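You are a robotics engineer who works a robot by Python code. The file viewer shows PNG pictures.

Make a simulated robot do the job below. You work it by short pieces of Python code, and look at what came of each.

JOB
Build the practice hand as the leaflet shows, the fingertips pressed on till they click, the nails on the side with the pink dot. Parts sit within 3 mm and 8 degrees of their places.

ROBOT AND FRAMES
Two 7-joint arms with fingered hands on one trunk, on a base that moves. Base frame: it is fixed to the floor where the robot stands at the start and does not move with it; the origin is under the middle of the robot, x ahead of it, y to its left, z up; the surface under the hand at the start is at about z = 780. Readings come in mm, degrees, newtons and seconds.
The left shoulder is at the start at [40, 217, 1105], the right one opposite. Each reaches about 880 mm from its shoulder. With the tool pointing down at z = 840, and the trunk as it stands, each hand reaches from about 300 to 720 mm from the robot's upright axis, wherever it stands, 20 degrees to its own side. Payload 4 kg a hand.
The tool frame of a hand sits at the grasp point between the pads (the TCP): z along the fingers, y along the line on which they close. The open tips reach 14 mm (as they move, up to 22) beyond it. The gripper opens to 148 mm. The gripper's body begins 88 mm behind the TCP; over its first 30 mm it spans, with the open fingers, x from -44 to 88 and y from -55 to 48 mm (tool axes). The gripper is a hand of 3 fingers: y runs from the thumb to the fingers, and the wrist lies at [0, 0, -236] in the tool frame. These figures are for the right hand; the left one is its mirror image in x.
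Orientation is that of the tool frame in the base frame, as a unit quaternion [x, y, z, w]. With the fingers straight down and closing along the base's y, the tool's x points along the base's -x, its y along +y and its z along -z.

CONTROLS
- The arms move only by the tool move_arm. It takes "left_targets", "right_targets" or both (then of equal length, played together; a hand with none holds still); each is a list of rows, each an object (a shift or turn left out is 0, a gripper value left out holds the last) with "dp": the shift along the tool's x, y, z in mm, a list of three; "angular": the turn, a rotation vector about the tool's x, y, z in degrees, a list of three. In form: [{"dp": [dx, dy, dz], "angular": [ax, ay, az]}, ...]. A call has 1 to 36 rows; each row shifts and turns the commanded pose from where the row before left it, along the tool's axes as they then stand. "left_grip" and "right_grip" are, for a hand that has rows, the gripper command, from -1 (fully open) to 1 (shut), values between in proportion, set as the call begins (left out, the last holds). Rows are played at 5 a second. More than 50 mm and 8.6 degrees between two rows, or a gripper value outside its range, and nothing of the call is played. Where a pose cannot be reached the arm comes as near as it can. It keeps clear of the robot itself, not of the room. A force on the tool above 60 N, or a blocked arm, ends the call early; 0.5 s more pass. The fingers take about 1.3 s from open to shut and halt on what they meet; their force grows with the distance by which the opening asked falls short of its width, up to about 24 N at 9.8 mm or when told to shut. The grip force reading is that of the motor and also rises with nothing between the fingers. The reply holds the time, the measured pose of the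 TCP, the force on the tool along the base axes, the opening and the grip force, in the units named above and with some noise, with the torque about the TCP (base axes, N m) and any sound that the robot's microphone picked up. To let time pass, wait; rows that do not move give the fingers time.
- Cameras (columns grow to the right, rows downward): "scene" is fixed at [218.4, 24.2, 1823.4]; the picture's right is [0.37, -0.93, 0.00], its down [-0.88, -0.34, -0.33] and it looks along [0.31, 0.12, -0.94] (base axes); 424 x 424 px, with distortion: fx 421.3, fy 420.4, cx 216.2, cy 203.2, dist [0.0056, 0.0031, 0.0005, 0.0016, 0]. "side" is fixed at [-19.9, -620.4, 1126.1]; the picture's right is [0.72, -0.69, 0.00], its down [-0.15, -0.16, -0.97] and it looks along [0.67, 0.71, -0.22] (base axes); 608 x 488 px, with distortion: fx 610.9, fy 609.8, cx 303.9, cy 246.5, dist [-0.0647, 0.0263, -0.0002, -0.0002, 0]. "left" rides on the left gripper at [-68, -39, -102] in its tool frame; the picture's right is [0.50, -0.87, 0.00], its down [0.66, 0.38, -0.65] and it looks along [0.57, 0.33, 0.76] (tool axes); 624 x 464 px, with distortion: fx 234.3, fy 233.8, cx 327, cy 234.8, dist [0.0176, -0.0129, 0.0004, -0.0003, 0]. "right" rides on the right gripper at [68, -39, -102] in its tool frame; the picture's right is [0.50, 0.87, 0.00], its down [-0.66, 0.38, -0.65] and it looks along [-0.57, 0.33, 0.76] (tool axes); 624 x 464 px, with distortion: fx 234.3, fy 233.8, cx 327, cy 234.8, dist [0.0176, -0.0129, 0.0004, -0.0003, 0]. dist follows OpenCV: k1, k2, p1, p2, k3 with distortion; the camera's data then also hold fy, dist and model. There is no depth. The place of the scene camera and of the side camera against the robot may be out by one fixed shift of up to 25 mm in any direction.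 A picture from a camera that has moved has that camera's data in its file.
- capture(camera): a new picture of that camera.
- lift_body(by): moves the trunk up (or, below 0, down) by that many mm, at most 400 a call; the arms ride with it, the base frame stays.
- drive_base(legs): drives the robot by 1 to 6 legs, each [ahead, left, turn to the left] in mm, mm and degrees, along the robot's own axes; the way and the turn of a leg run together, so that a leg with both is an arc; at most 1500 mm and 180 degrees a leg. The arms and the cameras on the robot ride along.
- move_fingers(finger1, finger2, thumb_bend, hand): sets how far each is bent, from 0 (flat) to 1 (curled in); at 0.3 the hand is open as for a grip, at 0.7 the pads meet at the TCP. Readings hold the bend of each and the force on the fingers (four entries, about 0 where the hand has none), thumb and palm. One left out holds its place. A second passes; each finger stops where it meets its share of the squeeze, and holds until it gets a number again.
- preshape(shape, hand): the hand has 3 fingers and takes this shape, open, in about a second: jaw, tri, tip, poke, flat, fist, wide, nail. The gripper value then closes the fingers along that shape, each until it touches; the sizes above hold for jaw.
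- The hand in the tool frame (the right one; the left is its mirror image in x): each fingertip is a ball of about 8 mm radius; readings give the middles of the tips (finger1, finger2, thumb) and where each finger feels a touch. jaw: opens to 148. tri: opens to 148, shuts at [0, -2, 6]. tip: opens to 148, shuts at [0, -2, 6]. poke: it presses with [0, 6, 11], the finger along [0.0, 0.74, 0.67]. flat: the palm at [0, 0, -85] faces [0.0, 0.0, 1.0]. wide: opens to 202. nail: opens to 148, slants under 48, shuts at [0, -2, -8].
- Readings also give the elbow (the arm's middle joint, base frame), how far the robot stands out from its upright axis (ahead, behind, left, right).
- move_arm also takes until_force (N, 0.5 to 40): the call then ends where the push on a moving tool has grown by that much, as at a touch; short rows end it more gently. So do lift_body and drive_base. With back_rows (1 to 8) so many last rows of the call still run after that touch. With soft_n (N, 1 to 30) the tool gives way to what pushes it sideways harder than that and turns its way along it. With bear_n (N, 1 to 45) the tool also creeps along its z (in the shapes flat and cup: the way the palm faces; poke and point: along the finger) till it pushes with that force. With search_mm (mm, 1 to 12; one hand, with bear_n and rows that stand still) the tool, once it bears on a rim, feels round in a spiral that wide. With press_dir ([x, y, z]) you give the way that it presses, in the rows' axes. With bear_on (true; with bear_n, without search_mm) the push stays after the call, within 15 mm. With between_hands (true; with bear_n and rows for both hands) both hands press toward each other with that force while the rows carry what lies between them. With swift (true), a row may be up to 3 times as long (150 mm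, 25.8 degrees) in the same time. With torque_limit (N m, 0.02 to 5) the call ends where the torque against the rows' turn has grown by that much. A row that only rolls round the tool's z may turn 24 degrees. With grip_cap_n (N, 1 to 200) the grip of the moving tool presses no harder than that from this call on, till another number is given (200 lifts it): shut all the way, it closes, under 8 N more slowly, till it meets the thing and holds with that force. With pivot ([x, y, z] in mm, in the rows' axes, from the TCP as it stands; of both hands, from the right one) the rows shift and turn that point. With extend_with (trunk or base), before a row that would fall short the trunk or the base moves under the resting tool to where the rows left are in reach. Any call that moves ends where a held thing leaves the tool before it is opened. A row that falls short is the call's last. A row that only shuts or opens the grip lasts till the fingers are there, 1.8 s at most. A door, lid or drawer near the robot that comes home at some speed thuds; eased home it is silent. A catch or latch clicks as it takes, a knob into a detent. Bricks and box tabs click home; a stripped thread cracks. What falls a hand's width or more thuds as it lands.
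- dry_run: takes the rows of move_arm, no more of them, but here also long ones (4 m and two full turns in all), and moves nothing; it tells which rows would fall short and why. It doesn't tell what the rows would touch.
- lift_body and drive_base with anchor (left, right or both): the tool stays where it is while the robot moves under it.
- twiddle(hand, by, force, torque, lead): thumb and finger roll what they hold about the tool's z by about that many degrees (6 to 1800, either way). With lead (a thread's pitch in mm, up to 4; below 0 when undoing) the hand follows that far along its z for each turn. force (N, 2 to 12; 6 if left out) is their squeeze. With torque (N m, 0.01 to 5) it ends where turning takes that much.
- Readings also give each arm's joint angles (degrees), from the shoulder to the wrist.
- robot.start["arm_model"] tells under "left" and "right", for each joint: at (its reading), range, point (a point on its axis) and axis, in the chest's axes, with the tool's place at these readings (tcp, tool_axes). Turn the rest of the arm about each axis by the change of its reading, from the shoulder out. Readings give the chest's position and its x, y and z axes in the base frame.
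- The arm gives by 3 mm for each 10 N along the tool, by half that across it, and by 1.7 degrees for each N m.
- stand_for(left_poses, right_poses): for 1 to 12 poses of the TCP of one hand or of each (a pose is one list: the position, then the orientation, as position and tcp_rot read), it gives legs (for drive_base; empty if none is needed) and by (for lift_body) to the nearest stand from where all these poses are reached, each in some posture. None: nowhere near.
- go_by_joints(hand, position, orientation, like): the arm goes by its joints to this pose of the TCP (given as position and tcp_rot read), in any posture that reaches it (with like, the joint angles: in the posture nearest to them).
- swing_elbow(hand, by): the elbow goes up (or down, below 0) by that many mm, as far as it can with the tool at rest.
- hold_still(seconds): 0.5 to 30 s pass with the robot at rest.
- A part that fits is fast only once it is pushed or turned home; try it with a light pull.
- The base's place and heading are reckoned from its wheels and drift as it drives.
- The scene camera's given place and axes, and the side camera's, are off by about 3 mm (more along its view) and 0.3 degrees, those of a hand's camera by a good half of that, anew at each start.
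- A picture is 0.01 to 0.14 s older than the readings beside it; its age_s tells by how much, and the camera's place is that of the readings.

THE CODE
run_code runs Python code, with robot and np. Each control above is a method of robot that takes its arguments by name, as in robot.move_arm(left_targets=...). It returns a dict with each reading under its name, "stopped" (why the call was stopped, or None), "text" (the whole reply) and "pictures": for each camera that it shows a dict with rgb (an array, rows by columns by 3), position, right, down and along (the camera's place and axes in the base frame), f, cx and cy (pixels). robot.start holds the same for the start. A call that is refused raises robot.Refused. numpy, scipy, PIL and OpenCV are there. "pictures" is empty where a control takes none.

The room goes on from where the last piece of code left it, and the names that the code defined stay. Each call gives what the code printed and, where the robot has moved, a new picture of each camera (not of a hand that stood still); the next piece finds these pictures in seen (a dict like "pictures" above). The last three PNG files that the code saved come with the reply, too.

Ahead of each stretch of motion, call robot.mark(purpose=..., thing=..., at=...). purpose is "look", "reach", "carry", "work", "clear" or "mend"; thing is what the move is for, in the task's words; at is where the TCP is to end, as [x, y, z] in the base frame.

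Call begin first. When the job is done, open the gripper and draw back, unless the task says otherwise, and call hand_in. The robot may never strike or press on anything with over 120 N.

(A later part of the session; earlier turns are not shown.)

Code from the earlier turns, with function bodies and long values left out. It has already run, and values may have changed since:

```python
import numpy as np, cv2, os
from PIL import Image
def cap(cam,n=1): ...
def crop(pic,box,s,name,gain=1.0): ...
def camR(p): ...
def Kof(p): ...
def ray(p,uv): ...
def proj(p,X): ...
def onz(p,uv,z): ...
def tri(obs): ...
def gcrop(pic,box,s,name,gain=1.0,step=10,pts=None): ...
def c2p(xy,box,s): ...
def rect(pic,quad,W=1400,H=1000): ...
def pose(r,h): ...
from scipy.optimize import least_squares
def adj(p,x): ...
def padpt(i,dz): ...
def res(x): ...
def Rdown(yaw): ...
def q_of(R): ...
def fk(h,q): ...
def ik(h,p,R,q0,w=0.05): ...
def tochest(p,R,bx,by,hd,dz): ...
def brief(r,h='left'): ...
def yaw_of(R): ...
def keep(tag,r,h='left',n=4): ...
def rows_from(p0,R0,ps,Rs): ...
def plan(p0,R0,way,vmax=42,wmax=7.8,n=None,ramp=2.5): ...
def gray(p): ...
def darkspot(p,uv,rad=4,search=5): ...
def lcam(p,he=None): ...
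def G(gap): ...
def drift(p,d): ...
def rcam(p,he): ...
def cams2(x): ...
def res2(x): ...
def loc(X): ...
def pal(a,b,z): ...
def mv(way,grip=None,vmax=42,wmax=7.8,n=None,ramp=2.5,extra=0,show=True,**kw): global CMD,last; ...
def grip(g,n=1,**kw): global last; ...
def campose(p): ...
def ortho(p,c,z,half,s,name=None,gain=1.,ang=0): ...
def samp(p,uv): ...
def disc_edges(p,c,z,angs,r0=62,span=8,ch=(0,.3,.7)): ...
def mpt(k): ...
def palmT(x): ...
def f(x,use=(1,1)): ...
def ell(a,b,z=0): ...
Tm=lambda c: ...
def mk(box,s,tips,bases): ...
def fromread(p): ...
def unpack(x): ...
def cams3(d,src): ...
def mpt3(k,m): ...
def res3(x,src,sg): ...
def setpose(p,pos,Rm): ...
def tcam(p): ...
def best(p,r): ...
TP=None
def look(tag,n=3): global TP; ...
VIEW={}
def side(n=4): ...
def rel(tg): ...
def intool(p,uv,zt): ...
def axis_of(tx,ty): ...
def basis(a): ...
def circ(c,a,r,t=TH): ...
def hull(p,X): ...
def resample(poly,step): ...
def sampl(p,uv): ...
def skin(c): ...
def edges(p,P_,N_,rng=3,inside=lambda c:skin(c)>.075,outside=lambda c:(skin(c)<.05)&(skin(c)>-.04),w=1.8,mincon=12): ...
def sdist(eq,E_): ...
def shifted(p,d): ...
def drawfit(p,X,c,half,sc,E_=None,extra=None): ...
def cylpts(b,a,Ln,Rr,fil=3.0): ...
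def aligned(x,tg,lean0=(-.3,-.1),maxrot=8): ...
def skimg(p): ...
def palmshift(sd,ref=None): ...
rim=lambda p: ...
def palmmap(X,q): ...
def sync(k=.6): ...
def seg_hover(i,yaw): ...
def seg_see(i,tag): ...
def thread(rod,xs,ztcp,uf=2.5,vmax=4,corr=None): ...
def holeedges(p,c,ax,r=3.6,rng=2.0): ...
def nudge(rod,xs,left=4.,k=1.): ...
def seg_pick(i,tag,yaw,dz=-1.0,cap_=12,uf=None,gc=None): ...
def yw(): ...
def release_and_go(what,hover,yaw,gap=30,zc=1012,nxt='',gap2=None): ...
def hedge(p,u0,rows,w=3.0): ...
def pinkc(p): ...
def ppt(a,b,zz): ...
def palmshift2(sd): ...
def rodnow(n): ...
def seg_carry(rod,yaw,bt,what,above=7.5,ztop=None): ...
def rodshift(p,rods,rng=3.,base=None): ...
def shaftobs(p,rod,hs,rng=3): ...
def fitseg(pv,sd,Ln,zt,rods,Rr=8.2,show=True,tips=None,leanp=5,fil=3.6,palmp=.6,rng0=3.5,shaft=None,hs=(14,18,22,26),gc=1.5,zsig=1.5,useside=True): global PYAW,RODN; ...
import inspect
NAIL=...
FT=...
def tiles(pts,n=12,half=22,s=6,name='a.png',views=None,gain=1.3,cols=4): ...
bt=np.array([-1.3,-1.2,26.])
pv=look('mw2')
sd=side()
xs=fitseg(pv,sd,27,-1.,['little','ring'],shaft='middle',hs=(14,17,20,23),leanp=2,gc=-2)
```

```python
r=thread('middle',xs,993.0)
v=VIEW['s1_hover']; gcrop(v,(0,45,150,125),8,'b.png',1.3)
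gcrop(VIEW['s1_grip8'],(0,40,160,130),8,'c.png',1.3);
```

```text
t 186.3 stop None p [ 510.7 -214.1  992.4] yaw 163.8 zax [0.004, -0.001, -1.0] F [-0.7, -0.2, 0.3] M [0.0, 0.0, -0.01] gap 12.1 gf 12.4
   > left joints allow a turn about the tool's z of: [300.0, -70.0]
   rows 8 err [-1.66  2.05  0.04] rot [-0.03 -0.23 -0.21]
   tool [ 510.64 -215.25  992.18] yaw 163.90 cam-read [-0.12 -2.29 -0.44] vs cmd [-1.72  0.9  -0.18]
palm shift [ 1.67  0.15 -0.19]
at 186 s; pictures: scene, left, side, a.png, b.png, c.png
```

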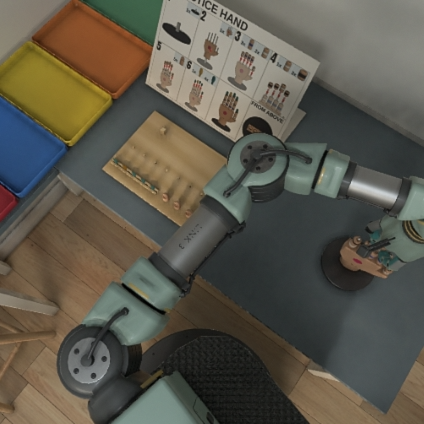

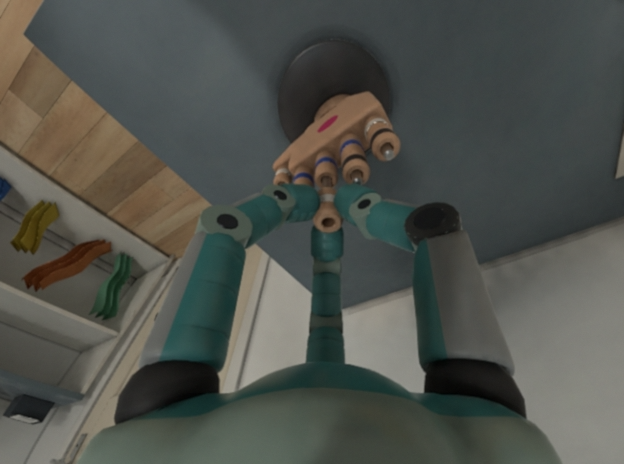

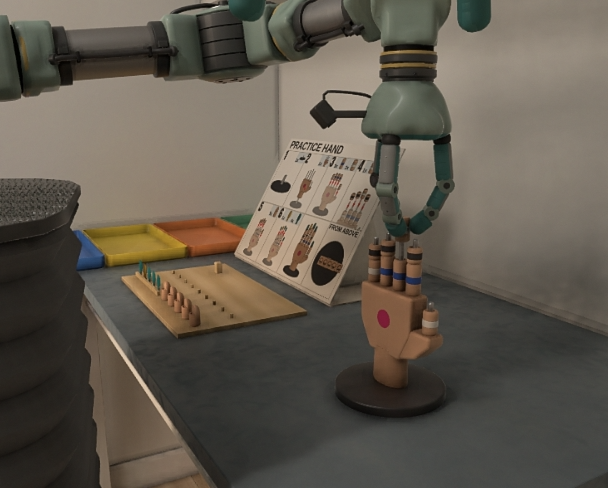

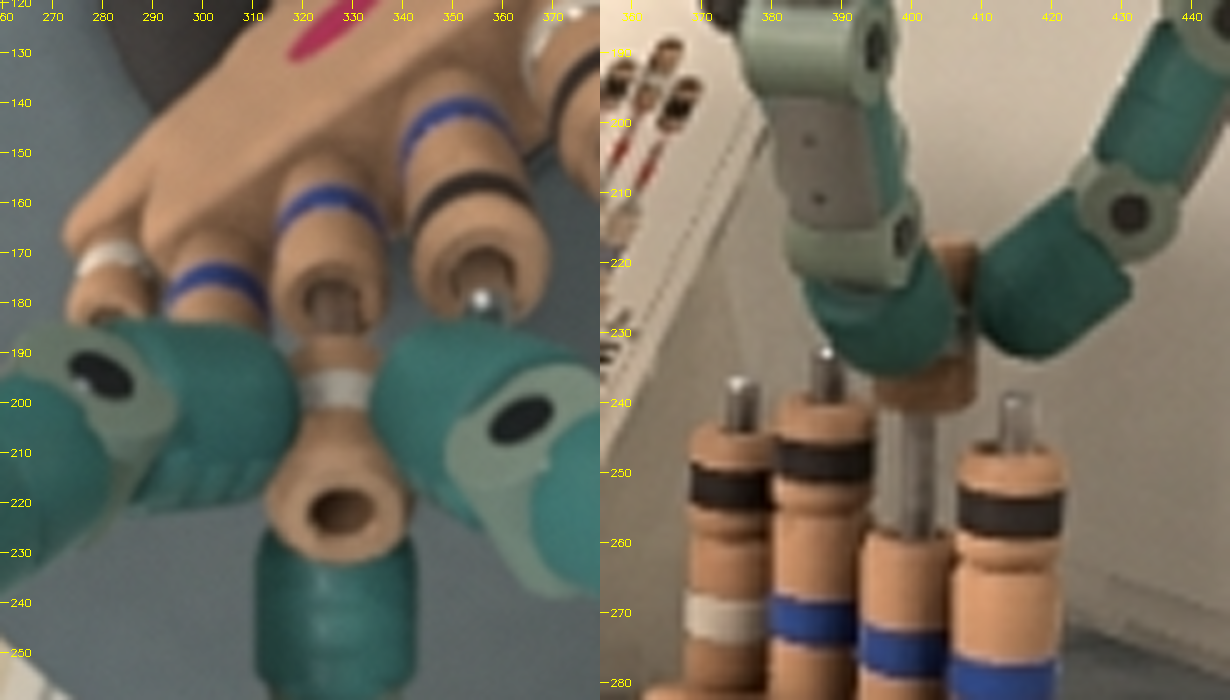

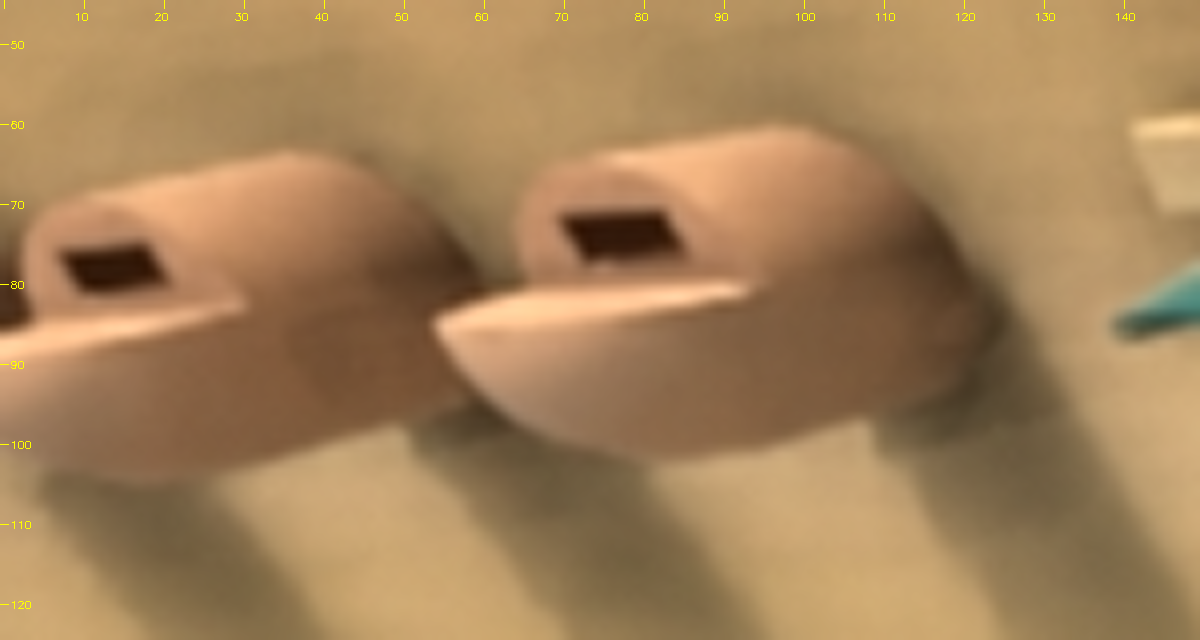

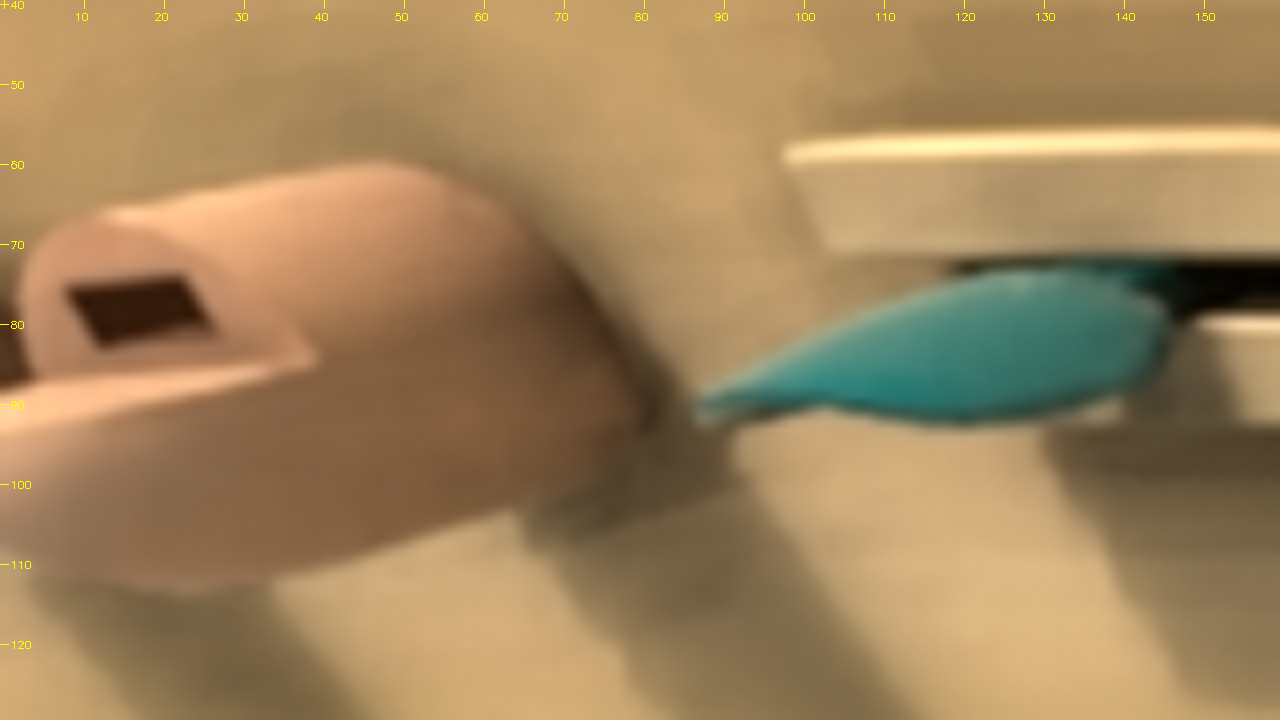

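```python
ims=[]
for k in ['s0_hover','s0_low']:
    v=VIEW[k]; c=proj(v,FT[4]).astype(int); ims.append(gcrop(v,(0,c[1]-35,130,c[1]+75),5,'tmp.jpg',1.3))
Image.fromarray(np.hstack(ims)).save('a.png')
sd=side(16); VIEW['side_board']=sd
gcrop(sd,(130,255,210,335),14,'b.png',1.6)
sc=cap('scene',12); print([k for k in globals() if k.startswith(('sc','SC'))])
```

```text
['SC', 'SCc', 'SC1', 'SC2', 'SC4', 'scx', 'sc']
at 186 s; pictures: a.png, b.png
```

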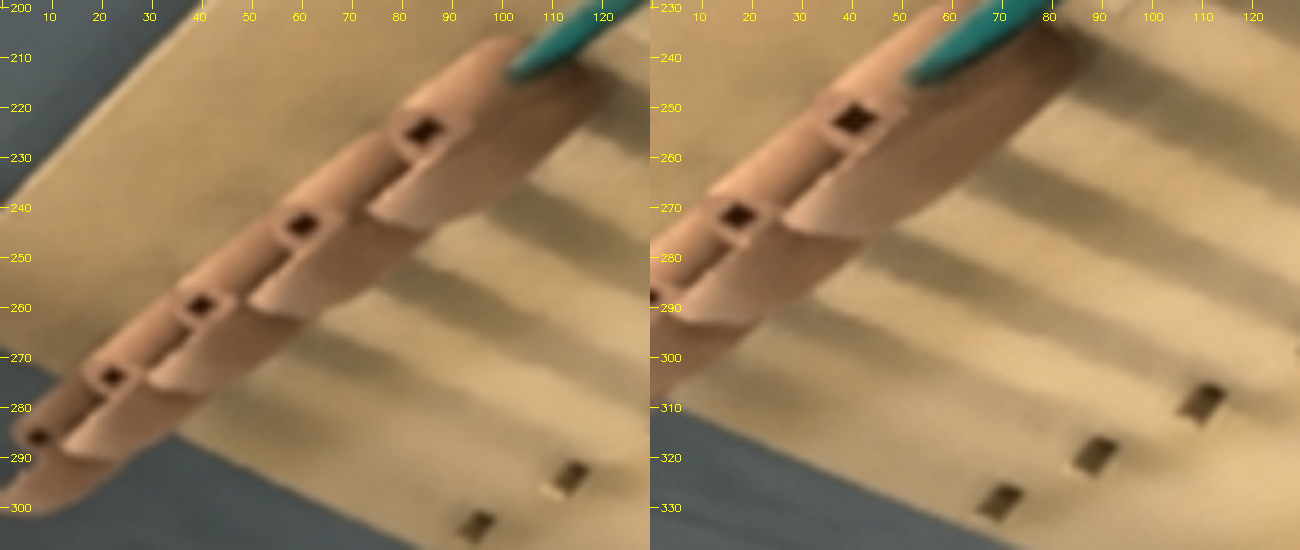

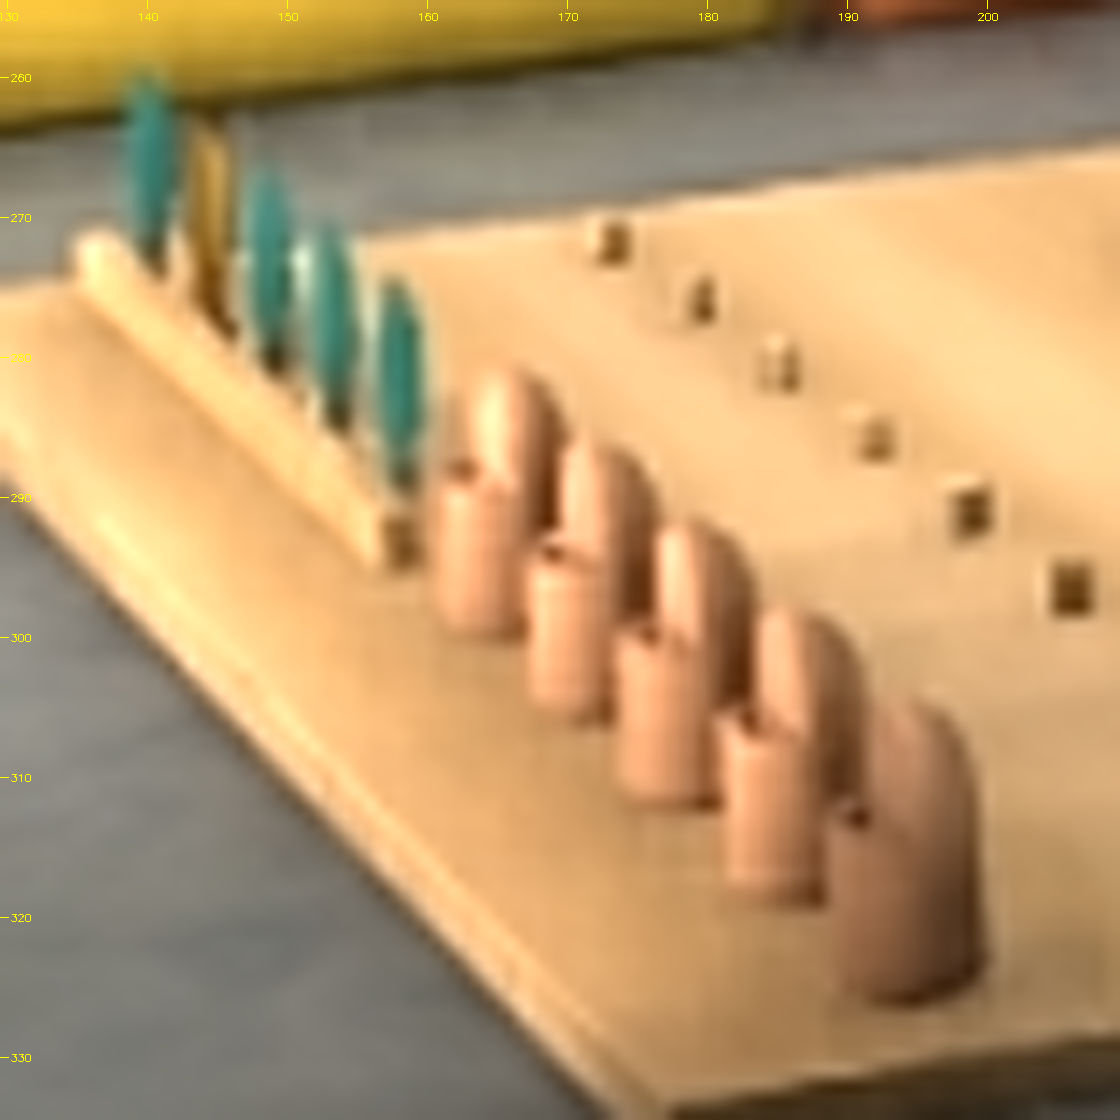

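```python
V=VIEW; sb=V['side_board']
uB=np.array([np.cos(np.radians(75.5)),np.sin(np.radians(75.5)),0]); nB=np.array([uB[1],-uB[0],0])  # nB points to the board's back
print('slot f4',tri([(V['s1_hover'],(77.3,74.1)),(V['s1_grip8'],(17.2,78.3)),(V['s0_hover'],(84.5,224.7)),(V['s0_low'],(40.7,252.2)),(sb,(162.3,288))]))
print('slot f3',tri([(V['s1_hover'],(14,78.1)),(V['s0_hover'],(60,243.3)),(V['s0_low'],(17.3,271.7)),(sb,(168.9,294))]))
print('slot f2',tri([(V['s0_hover'],(39.7,259.5)),(sb,(175.8,299.8))]))
print('slot f1',tri([(V['s0_hover'],(22.3,273.7)),(sb,(183,306))]))
print('slot f0',tri([(V['s0_hover'],(7.5,286)),(sb,(190.5,312.8))]))
print('apex f4',tri([(V['s1_hover'],(54,85)),(V['s0_hover'],(73.5,240.5)),(V['s0_low'],(26,272.5)),(sb,(165.5,280.8))]))
for zz in (804,805,806,807):
  for k,cs in (('s1_hover',[(69,71),(82.5,70.7),(85.5,77),(72.5,77.5),(94,81),(66,81.5),(70,65.5)]),('s1_grip8',[(7.7,75.5),(22.5,74),(26.5,80.6),(12,83),(39,84)])):
    Q=np.array([onz(V[k],c,zz) for c in cs]); o=Q[:4].mean(0); print(zz,k,o,np.round(np.c_[(Q-o)@uB,(Q-o)@nB],1).tolist())
```

```text
slot f4 (array([496.24, 281.23, 808.33]), [1.0, 0.2, 0.6, 1.2, 1.5])
slot f3 (array([487.12, 245.1 , 807.84]), [0.7, 0.7, 0.9, 1.4])
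slot f2 (array([477.67, 209.54, 808.07]), [0.9, 0.9])
slot f1 (array([468.67, 174.05, 808.16]), [0.9, 0.9])
slot f0 (array([459.46, 138.55, 808.09]), [1.1, 1.1])
apex f4 (array([498.82, 277.03, 820.85]), [1.0, 0.1, 1.2, 0.7])
804 s1_hover [495.99 276.19 804.  ] [[-3.6, -1.5], [3.7, -1.4], [3.6, 1.4], [-3.7, 1.5], [7.1, 3.3], [-8.5, 3.2], [-1.5, -3.9]]
804 s1_grip8 [495.29 276.26 804.  ] [[-3.6, -1.3], [3.6, -1.3], [3.7, 1.1], [-3.7, 1.6], [8.3, 2.6]]
805 s1_hover [496.1  277.08 805.  ] [[-3.6, -1.5], [3.7, -1.4], [3.6, 1.4], [-3.7, 1.5], [7.0, 3.3], [-8.5, 3.2], [-1.5, -3.9]]
805 s1_grip8 [495.45 277.38 805.  ] [[-3.6, -1.3], [3.6, -1.3], [3.6, 1.1], [-3.7, 1.5], [8.3, 2.6]]
806 s1_hover [496.2  277.96 806.  ] [[-3.6, -1.5], [3.7, -1.4], [3.5, 1.4], [-3.6, 1.5], [7.0, 3.3], [-8.4, 3.2], [-1.5, -3.8]]
806 s1_grip8 [495.62 278.5  806.  ] [[-3.5, -1.3], [3.6, -1.3], [3.6, 1.1], [-3.6, 1.5], [8.2, 2.6]]
807 s1_hover [496.31 278.85 807.  ] [[-3.6, -1.5], [3.7, -1.4], [3.5, 1.4], [-3.6, 1.5], [6.9, 3.3], [-8.3, 3.2], [-1.5, -3.8]]
807 s1_grip8 [495.78 279.63 807.  ] [[-3.5, -1.3], [3.5, -1.3], [3.6, 1.1], [-3.6, 1.5], [8.1, 2.6]]
at 186 s; pictures: none, as the robot has not moved
```

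```python
FTP=dict(R=8.2,hs=21.,H=34.,f0=1.0,hd=21.,fil=1.5,sc=4.2,sw=7.2,st=2.8,pw=2.)
def ftframe(yaw,lx=0,ly=0):
    a=axis_of(lx,ly); f=np.array([np.cos(np.radians(yaw)),np.sin(np.radians(yaw)),0]); f=f-a*(f@a); f/=np.linalg.norm(f)
    return np.c_[f,np.cross(a,f),a]
TH2=np.radians(np.arange(0,360,6.))
def ftlocal(P=None):
    P=P or FTP; R_=P['R']; A=[]
    ring=lambda r,h:np.c_[r*np.cos(TH2),r*np.sin(TH2),np.full(len(TH2),h)]
    for ph in np.radians([0,22,45,68,90]): A.append(ring(R_-P['fil']+P['fil']*np.cos(ph),P['fil']-P['fil']*np.sin(ph)))
    A.append(ring(R_,P['hs'])); B=[ring(R_,P['fil']+1),ring(R_,P['hd'])]
    for ph in np.radians(np.arange(6,90.1,6)): B.append(ring(R_*max(np.cos(ph),0)**(2/P['pw']),P['hd']+(P['H']-P['hd'])*np.sin(ph)**(2/P['pw'])))
    B=np.vstack(B); rr=np.hypot(B[:,0],B[:,1]); m=B[:,0]>P['f0']
    B[m,1]=np.sign(B[m,1])*np.sqrt(np.maximum(rr[m]**2-P['f0']**2,0)); B[m,0]=P['f0']
    S=np.array([[P['sc']+i*P['st']/2,j*P['sw']/2,P['hs']] for i,j in((1,1),(1,-1),(-1,-1),(-1,1))])
    return np.vstack(A),B,S
def ftworld(b,Fm,P=None): return [X@Fm.T+b for X in ftlocal(P)]
def union_pts(p,A,B,step=.8):
    (pa,ea),(pb,eb)=hull(p,A),hull(p,B); Pa,Na=resample(pa,step); Pb,Nb=resample(pb,step)
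    ka=sdist(eb,Pa)>-.05; kb=sdist(ea,Pb)>.05
    return np.vstack([Pa[ka],Pb[kb]]),np.vstack([Na[ka],Nb[kb]])
def usd(p,A,B,E_): return np.minimum(sdist(hull(p,A)[1],E_),sdist(hull(p,B)[1],E_))
def drawft(p,A,B,S,half,sc,E_=None,c=None,extra=None,gain=1.3):
    c=(proj(p,A.mean(0)*.5+B.mean(0)*.5) if c is None else np.array(c)).astype(int); c[0]=max(c[0],half[0]); box=(c[0]-half[0],c[1]-half[1],c[0]+half[0],c[1]+half[1])
    im=gcrop(p,box,sc,'tmp.jpg',gain); T_=lambda u:tuple(np.round((np.array(u)-box[:2]+.5)*sc-.5).astype(int).tolist())
    for e in union_pts(p,A,B,1.5)[0]: cv2.circle(im,T_(e),1,(0,255,0),-1)
    for e in proj(p,A[-len(TH2)::2]): cv2.circle(im,T_(e),1,(0,200,255),-1)
    for e in proj(p,S): cv2.circle(im,T_(e),2,(255,255,0),-1)
    if E_ is not None:
        for e in E_: cv2.circle(im,T_(e),1,(255,0,0),-1)
    if extra is not None:
        for e in extra: cv2.circle(im,T_(e),1,(255,255,0),-1)
    return im
anyc=lambda c:np.ones(c.shape[:-1],bool)
b4=np.array([496.2,280.3,787.3])+4.2*nB
A,B,S=ftworld(b4,ftframe(165.5))
ks=['s1_hover','s1_grip8','s6_low','s6_hover','s5_low','s0_low']
ims=[drawft(V[k],A,B,S,(42,34),5) for k in ks]
Image.fromarray(np.vstack([np.hstack(ims[:3]),np.hstack(ims[3:])])).save('a.png')
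print([skin(V[k]['frgb'][v,u]).round(3) for k,u,v in(('s1_hover',100,85),('s1_hover',100,50),('s1_hover',110,105),('s1_hover',70,90))])
```

```text
[np.float32(0.108), np.float32(0.078), np.float32(0.069), np.float32(0.093)]
at 186 s; pictures: a.png
```

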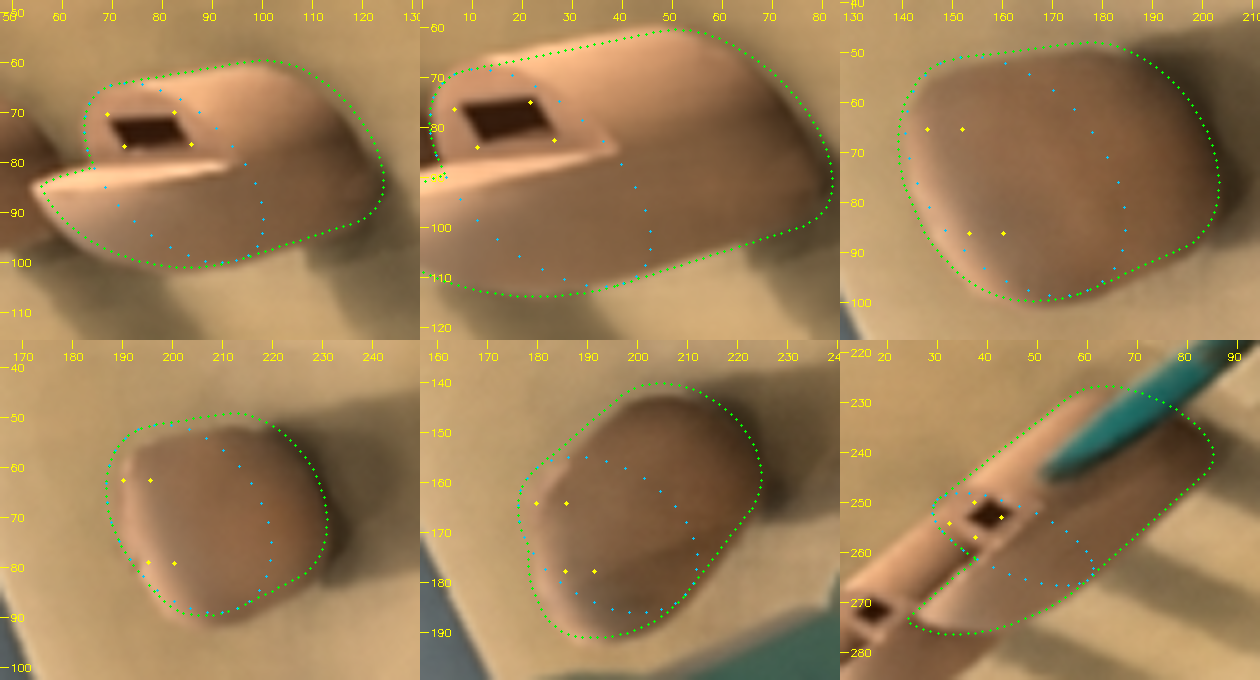

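```python
def hue(c): return (c[...,0]-c[...,1])/(c[...,0]-c[...,2]+12)   # fingertip ~.55, wood ~.3
for k,u,v in(('s1_hover',100,85),('s1_hover',100,50),('s1_hover',110,105),('s1_hover',70,90),('s1_hover',95,65),('s1_hover',115,80),('s1_hover',125,90),('s6_low',145,70),('s6_low',130,70),('s6_low',198,70),('s6_low',208,70)): print(k,u,v,V[k]['frgb'][v,u].round(),hue(V[k]['frgb'][v,u]).round(2))
def bedges(p,P_,N_,rng): return edges(p,P_,N_,rng=rng,inside=lambda c:hue(c)>.42,outside=lambda c:(hue(c)<.40)&(hue(c)>-.1),w=1.8,mincon=9)
keys=['R','hs','H','f0','hd','fil','sc','sw','st','pw']; sig=np.array([.3,2,2,1,3,1,1,.5,.5,.3]); p0=np.array([FTP[k] for k in keys])
ks=['s1_hover','s1_grip8','s6_low','s6_hover','s5_low','s5_hover','s0_low','s0_hover']
CORN={'s1_hover':[(69,71),(82.5,70.7),(85.5,77),(72.5,77.5)],'s1_grip8':[(7.7,75.5),(22.5,74),(26.5,80.6),(12,83)]}
CEN={'s0_hover':(84.5,224.7),'s0_low':(40.7,252.2)}
x=np.r_[b4,165.5,p0,np.zeros(3*len(ks))]
def mdl(x): return ftworld(x[:3],ftframe(x[3]),dict(zip(keys,x[4:14])))
for rng in(3.5,2,1.5):
    A,B,S=mdl(x); E={}
    for i,k in enumerate(ks):
        pl=shifted(V[k],x[14+3*i:17+3*i]); E[k]=bedges(pl,*union_pts(pl,A,B,1.5),rng)
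    def f(x):
        A,B,S=mdl(x); r=[]
        for i,k in enumerate(ks):
            pl=shifted(V[k],x[14+3*i:17+3*i])
            if len(E[k]): r+=list(usd(pl,A,B,E[k])/.6)
            if k in CORN: r+=list((proj(pl,S)-CORN[k]).ravel()/.4)
            if k in CEN: r+=list((proj(pl,S.mean(0))-CEN[k])/.3)
        A_=proj(shifted(V['s1_hover'],x[14:17]),x[:3]+ftframe(x[3])@[x[7],-np.sqrt(max(x[4]**2-x[7]**2,1)),x[5]]); r+=list((A_-[94,81])/.6)
        r+=list((x[4:14]-p0)/sig)+list(x[14:]/.8)+[(x[2]-787.3)/.7]
        return np.array(r)
    s=least_squares(f,x,loss='soft_l1',x_scale='jac',max_nfev=25); x=s.x
    print(x[:4],dict(zip(keys,x[4:14].round(2))),s.cost,[len(E[k]) for k in ks])
print(x[14:].reshape(-1,3))
A,B,S=mdl(x)
ims=[drawft(shifted(V[k],x[14+3*i:17+3*i]),A,B,S,(42,34),5,E[k]) for i,k in enumerate(ks)]
Image.fromarray(np.vstack([np.hstack(ims[:3]),np.hstack(ims[3:6])])).save('a.png'); xft=x.copy()
```

```text
s1_hover 100 85 [95. 70. 48.] 0.42
s1_hover 100 50 [132. 106.  71.] 0.35
s1_hover 110 105 [147. 122.  87.] 0.35
s1_hover 70 90 [138. 107.  80.] 0.45
s1_hover 95 65 [168. 123.  88.] 0.49
s1_hover 115 80 [71. 51. 33.] 0.4
s1_hover 125 90 [68. 55. 37.] 0.3
s6_low 145 70 [140. 107.  80.] 0.46
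s6_low 130 70 [150. 124.  88.] 0.35
s6_low 198 70 [65. 44. 28.] 0.41
s6_low 208 70 [62. 50. 34.] 0.3
[499.9  278.29 786.96 165.75] {'R': np.float64(8.36), 'hs': np.float64(20.04), 'H': np.float64(33.59), 'f0': np.float64(1.37), 'hd': np.float64(18.54), 'fil': np.float64(3.6), 'sc': np.float64(4.08), 'sw': np.float64(7.08), 'st': np.float64(2.7), 'pw': np.float64(2.36)} 77.14874059669083 [61, 57, 61, 31, 27, 28, 49, 25]
[500.06 278.33 786.81 165.92] {'R': np.float64(8.35), 'hs': np.float64(20.25), 'H': np.float64(33.93), 'f0': np.float64(1.43), 'hd': np.float64(18.67), 'fil': np.float64(3.67), 'sc': np.float64(4.08), 'sw': np.float64(7.09), 'st': np.float64(2.69), 'pw': np.float64(2.37)} 55.07778922291053 [63, 59, 56, 32, 23, 31, 45, 25]
[500.03 278.26 787.08 165.94] {'R': np.float64(8.35), 'hs': np.float64(19.85), 'H': np.float64(33.6), 'f0': np.float64(1.41), 'hd': np.float64(18.28), 'fil': np.float64(3.23), 'sc': np.float64(4.08), 'sw': np.float64(7.1), 'st': np.float64(2.7), 'pw': np.float64(2.38)} 51.76157536703214 [60, 57, 60, 32, 26, 32, 45, 25]
[[-0.32  0.12 -0.41]
 [ 0.3  -0.19  0.1 ]
 [-0.21 -0.37  0.45]
 [-0.01  0.31  0.11]
 [ 0.03  0.21  0.37]
 [ 1.07  0.04 -0.52]
 [-0.37 -0.36  0.49]
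 [-0.11  0.2  -0.3 ]]
at 186 s; pictures: a.png
```

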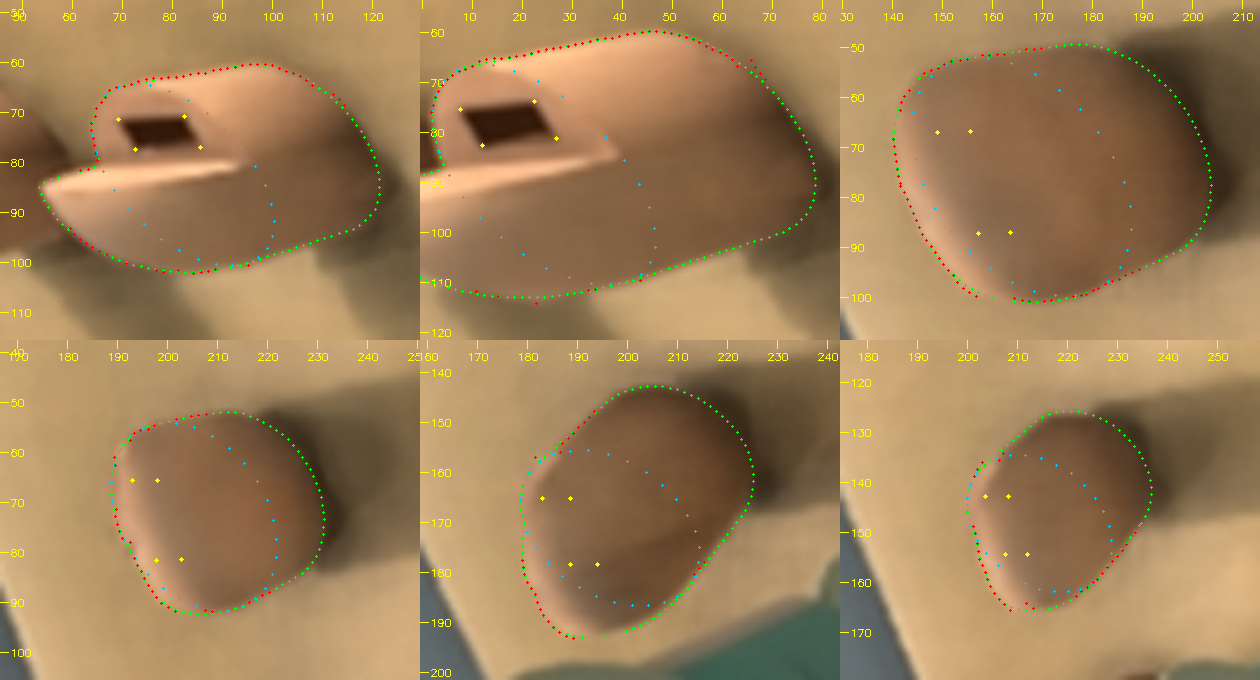

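```python
FTP=dict(zip(keys,[8.35,20.,33.7,1.4,18.3,3.3,4.08,7.1,2.7,2.38]))
FT={i:np.array([500.03,278.26,787.2])-uB*36.9*(4-i) for i in range(5)}; print(FT)
gcrop(V['s1_grip8'],(240,45,475,110),6,'a.png',1.2)
ims=[]
for k,j in (('s5_low',0),('s4_low',1),('s3_low',3),('s2_low',4)):
    c=proj(V[k],NAIL[j]-[0,0,6]).astype(int); ims.append(gcrop(V[k],(c[0]-45,c[1]-35,c[0]+45,c[1]+35),7,'tmp.jpg',1.9))
Image.fromarray(np.vstack([np.hstack(ims[:2]),np.hstack(ims[2:])])).save('b.png')
gcrop(V['s0_low'],(130,60,290,200),7,'c.png',1.2);
```

```text
{0: array([463.07, 135.36, 787.2 ]), 1: array([472.31, 171.09, 787.2 ]), 2: array([481.55, 206.81, 787.2 ]), 3: array([490.79, 242.54, 787.2 ]), 4: array([500.03, 278.26, 787.2 ])}
at 186 s; pictures: a.png, b.png, c.png
```

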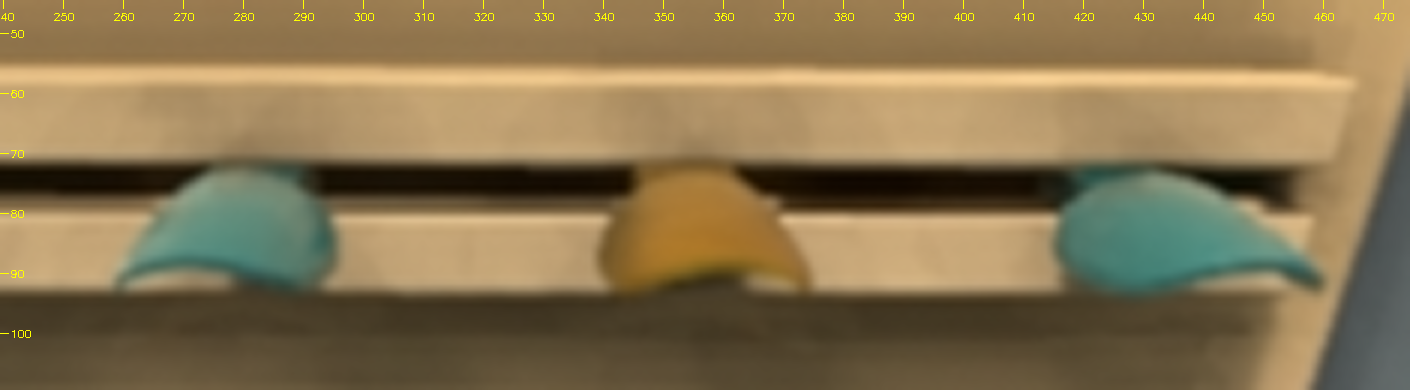

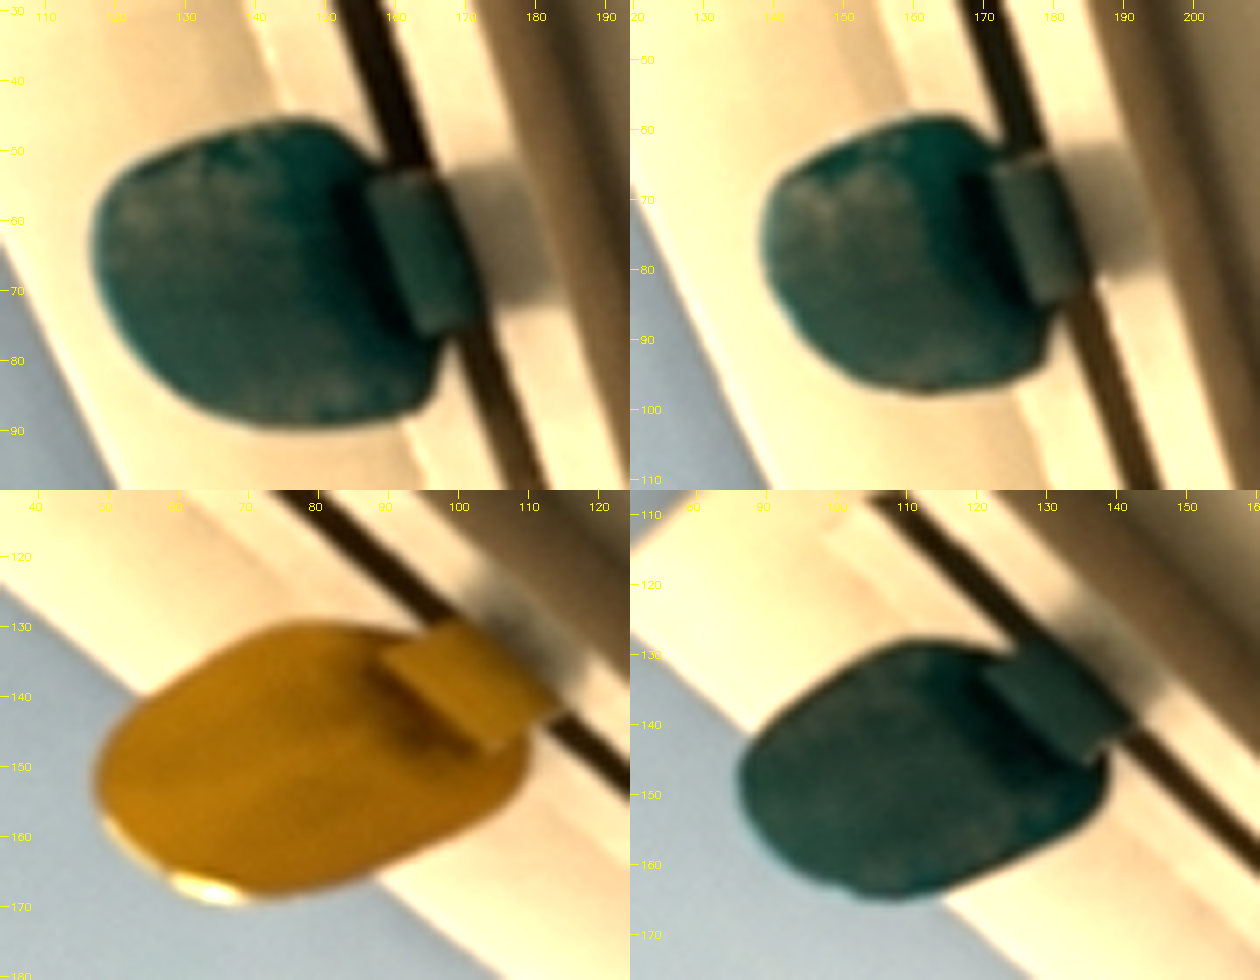

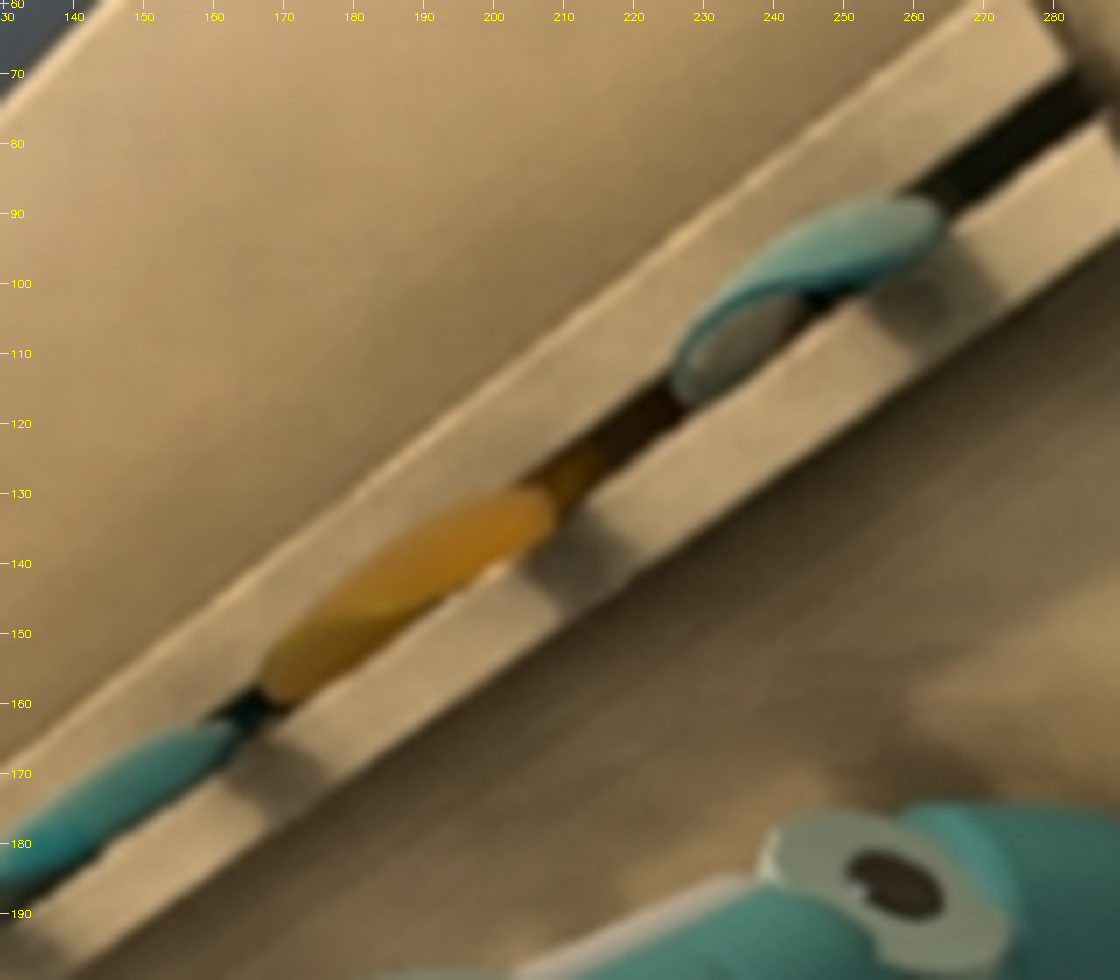

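```python
def ft_hover(i,yaw,h=22.5): return FT[i]-Rdown(yaw)@np.array([-.7,-.2,0])+[0,0,h+33]
def ftboard(pv,b0,yaw0=165.7,show=True,rngs=(4,2.2,1.5),name='a.png',lean=.01):
    x=np.r_[b0,yaw0,0,0]
    for rng in rngs:
        A,B,S=ftworld(x[:3],ftframe(*x[3:6])); P_,N_=union_pts(pv,A,B,.8)
        E=np.vstack([bedges(pv,P_,N_,rng),edges(pv,P_,N_,rng=rng,inside=lambda c:skin(c)>.07,outside=lambda c:skin(c)<-.04)[:0]])
        def f(x):
            A,B,S=ftworld(x[:3],ftframe(*x[3:6])); return np.r_[usd(pv,A,B,E)/.6,(x[:2]-b0[:2])/3,(x[2]-b0[2])/.7,(x[3]-yaw0)/5,x[4:6]/lean]
        s=least_squares(f,x,loss='soft_l1',x_scale='jac',max_nfev=25); x=s.x
    print('ft',x,'d',x[:3]-b0,'n',len(E),'cost %.1f'%s.cost)
    A,B,S=ftworld(x[:3],ftframe(*x[3:6]))
    if show: Image.fromarray(drawft(pv,A,B,S,(55,50),7,E)).save(name)
    return x
r=release_and_go('white segment on the middle finger',ft_hover(0,-14.5,24),-14.5,gap=28,zc=1016,nxt='fingertip for the thumb')
pv=look('f0_hover'); xf=ftboard(pv,FT[0])
```

```text
t 187.6 stop None p [ 511.  -214.5  992.5] yaw 163.9 zax [0.004, -0.003, -1.0] F [-0.8, -1.0, 0.2] M [-0.01, 0.0, 0.0] gap 26.8 gf 0.0
   > left joints allow a turn about the tool's z of: [300.0, -70.0]
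   tips [[-19.2, 9.6, 6.1], [18.5, 10.0, 6.0], [-0.4, -21.8, 5.3]] ff [0.0, 0.0, 0.0, 0.1, 0.0, 0.1]
t 194.1 stop None p [464.5 136.  844.8] yaw -14.4 zax [0.002, -0.0, -1.0] F [-0.7, -0.2, -0.5] M [0.0, 0.0, -0.02] gap 26.8 gf 0.0
   > left joints allow a turn about the tool's z of: [140.0, -220.0]
   rows 27 err [2.05 0.27 0.6 ] rot [-0.01 -0.11  0.14]
   tool [463.35 136.36 844.44] yaw -14.34 cam-read [-2.3   0.72 -0.71] vs cmd [0.9  0.63 0.24]
ft [463.52 135.39 786.46 161.5   -0.    -0.  ] d [ 0.44  0.03 -0.74] n 39 cost 9.1
at 194 s; pictures: scene, left, side, a.png
```

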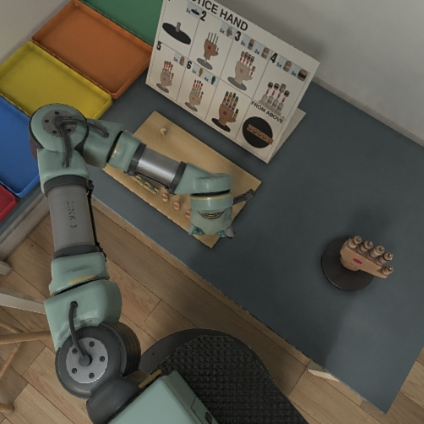

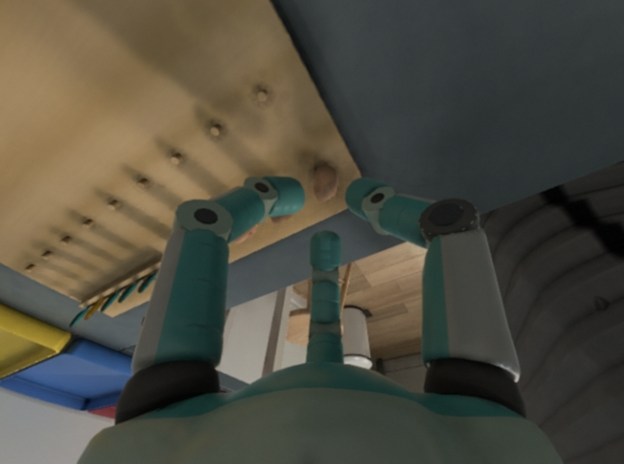

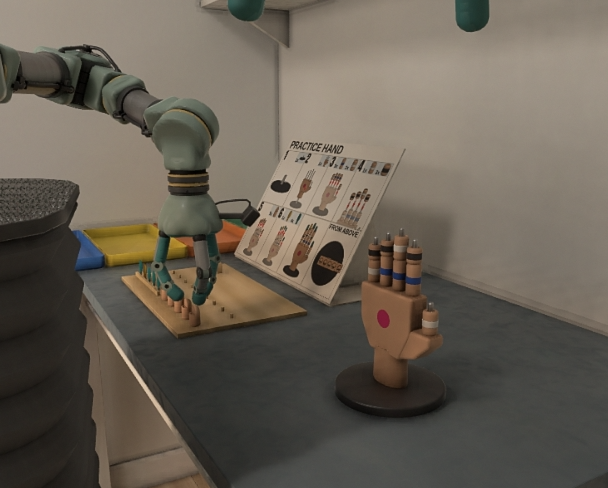

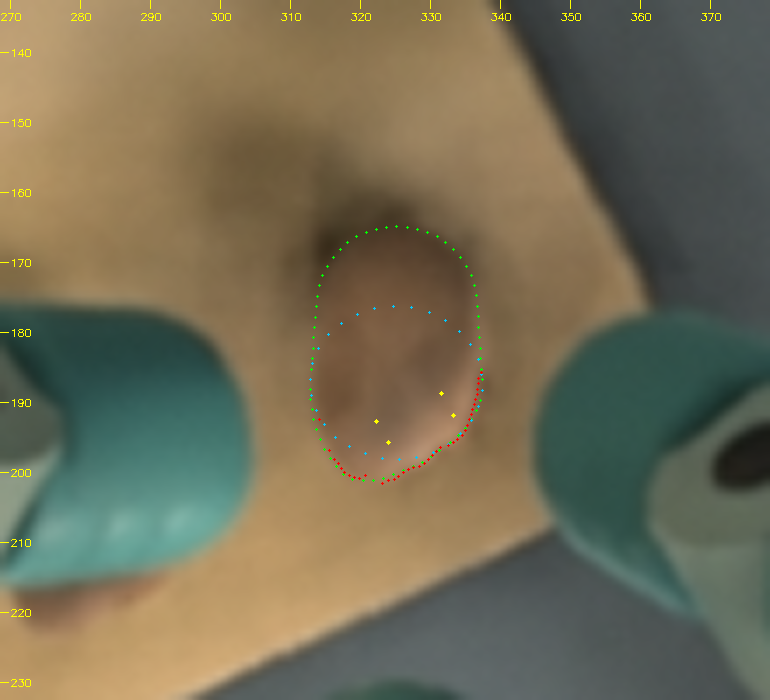

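```python
Q=np.array([onz(V['s1_hover'],c,807.2) for c in [(7,75.8),(18,75),(21,80.5),(10,81.3)]]); e=(Q[1]-Q[0])+(Q[2]-Q[3]); print('f3 slot dir',np.degrees(np.arctan2(e[1],e[0])))
for i,k in((2,'s8_low'),(1,'s8_low'),(3,'s6_low'),(4,'s6_low'),(2,'s8_hover')): print(i,k,end=' '); ftboard(V[k],FT[i],show=False)
def ft_pick(i,tag,yaw,xf,h=22.5,cap_=12,gc=(-.7,-.2,0)):
    X=np.r_[(xf[:2]*.6+FT[i][:2]*.4),FT[i][2]]
    e_=rel(X-Rdown(yaw)@np.array(gc)+[0,0,h])
    r=mv([(e_+[0,0,18],yaw),(e_,yaw)],vmax=5,ramp=2,until_force=3)
    p0=look(tag+'_low',4)
    if r['stopped']: gcrop(p0,(220,100,420,300),5,'a.png',1.3); raise RuntimeError('touched on the way down')
    x0=ftboard(p0,X,show=False); print('in tool',(x0[:3]-TP[0])@TP[1])
    grip(1.0,grip_cap_n=cap_); p1=look(tag+'_grip',4)
    A,B,S=ftworld(x0[:3],ftframe(165.7))
    Image.fromarray(np.hstack([drawft(p,A,B,S,(45,45),7) for p in(p0,shifted(p1,p0['position']-p1['position']))])).save('a.png')
    return x0
x0=ft_pick(0,'f0',-14.5,xf,h=24.2)
```

```text
f3 slot dir 74.47596098147612
2 s8_low ft [481.4  206.23 786.52 165.15   0.    -0.  ] d [-0.15 -0.58 -0.68] n 111 cost 13.7
1 s8_low ft [472.8  170.54 787.51 167.56   0.    -0.  ] d [ 0.48 -0.54  0.31] n 66 cost 4.7
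3 s6_low ft [490.96 242.91 786.65 166.65   0.     0.  ] d [ 0.17  0.37 -0.55] n 76 cost 6.1
4 s6_low ft [500.31 278.63 786.67 165.51   0.    -0.  ] d [ 0.28  0.37 -0.53] n 107 cost 7.4
2 s8_hover ft [480.34 206.53 782.82 169.65   0.     0.  ] d [-1.21 -0.28 -4.38] n 75 cost 58.3
t 196.4 stop None p [463.9 135.5 811.2] yaw -14.4 zax [0.002, -0.0, -1.0] F [-0.6, 0.4, 0.1] M [0.02, 0.01, 0.02] gap 26.8 gf 0.1
   > left joints allow a turn about the tool's z of: [140.0, -220.0]
   rows 9 err [2.09 0.38 0.04] rot [-0.01 -0.11  0.14]
   tool [463.64 136.31 811.32] yaw -14.40 cam-read [-0.52  1.63  0.24] vs cmd [1.83 1.2  0.17]
ft [464.12 134.6  787.15 165.65   0.    -0.  ] d [ 0.78 -0.78 -0.05] n 18 cost 0.2
in tool [-0.81 -1.56 24.18]
t 197.6 stop None p [463.6 135.6 811.2] yaw -14.4 zax [0.002, -0.0, -1.0] F [-0.3, -1.1, 0.6] M [-0.05, -0.01, 0.01] gap 12.8 gf 12.1
   > left joints allow a turn about the tool's z of: [140.0, -220.0]
   tips [[-11.8, 7.3, 6.8], [12.1, 5.6, 6.1], [-0.3, -13.5, 6.6]] ff [10.7, 10.2, 0.0, 0.0, 11.2, 0.0]
   tool [463.33 136.41 811.33] yaw -14.39 cam-read [-0.54  1.62  0.25] vs cmd [1.52 1.29 0.17]
at 198 s; pictures: scene, left, side, a.png
```

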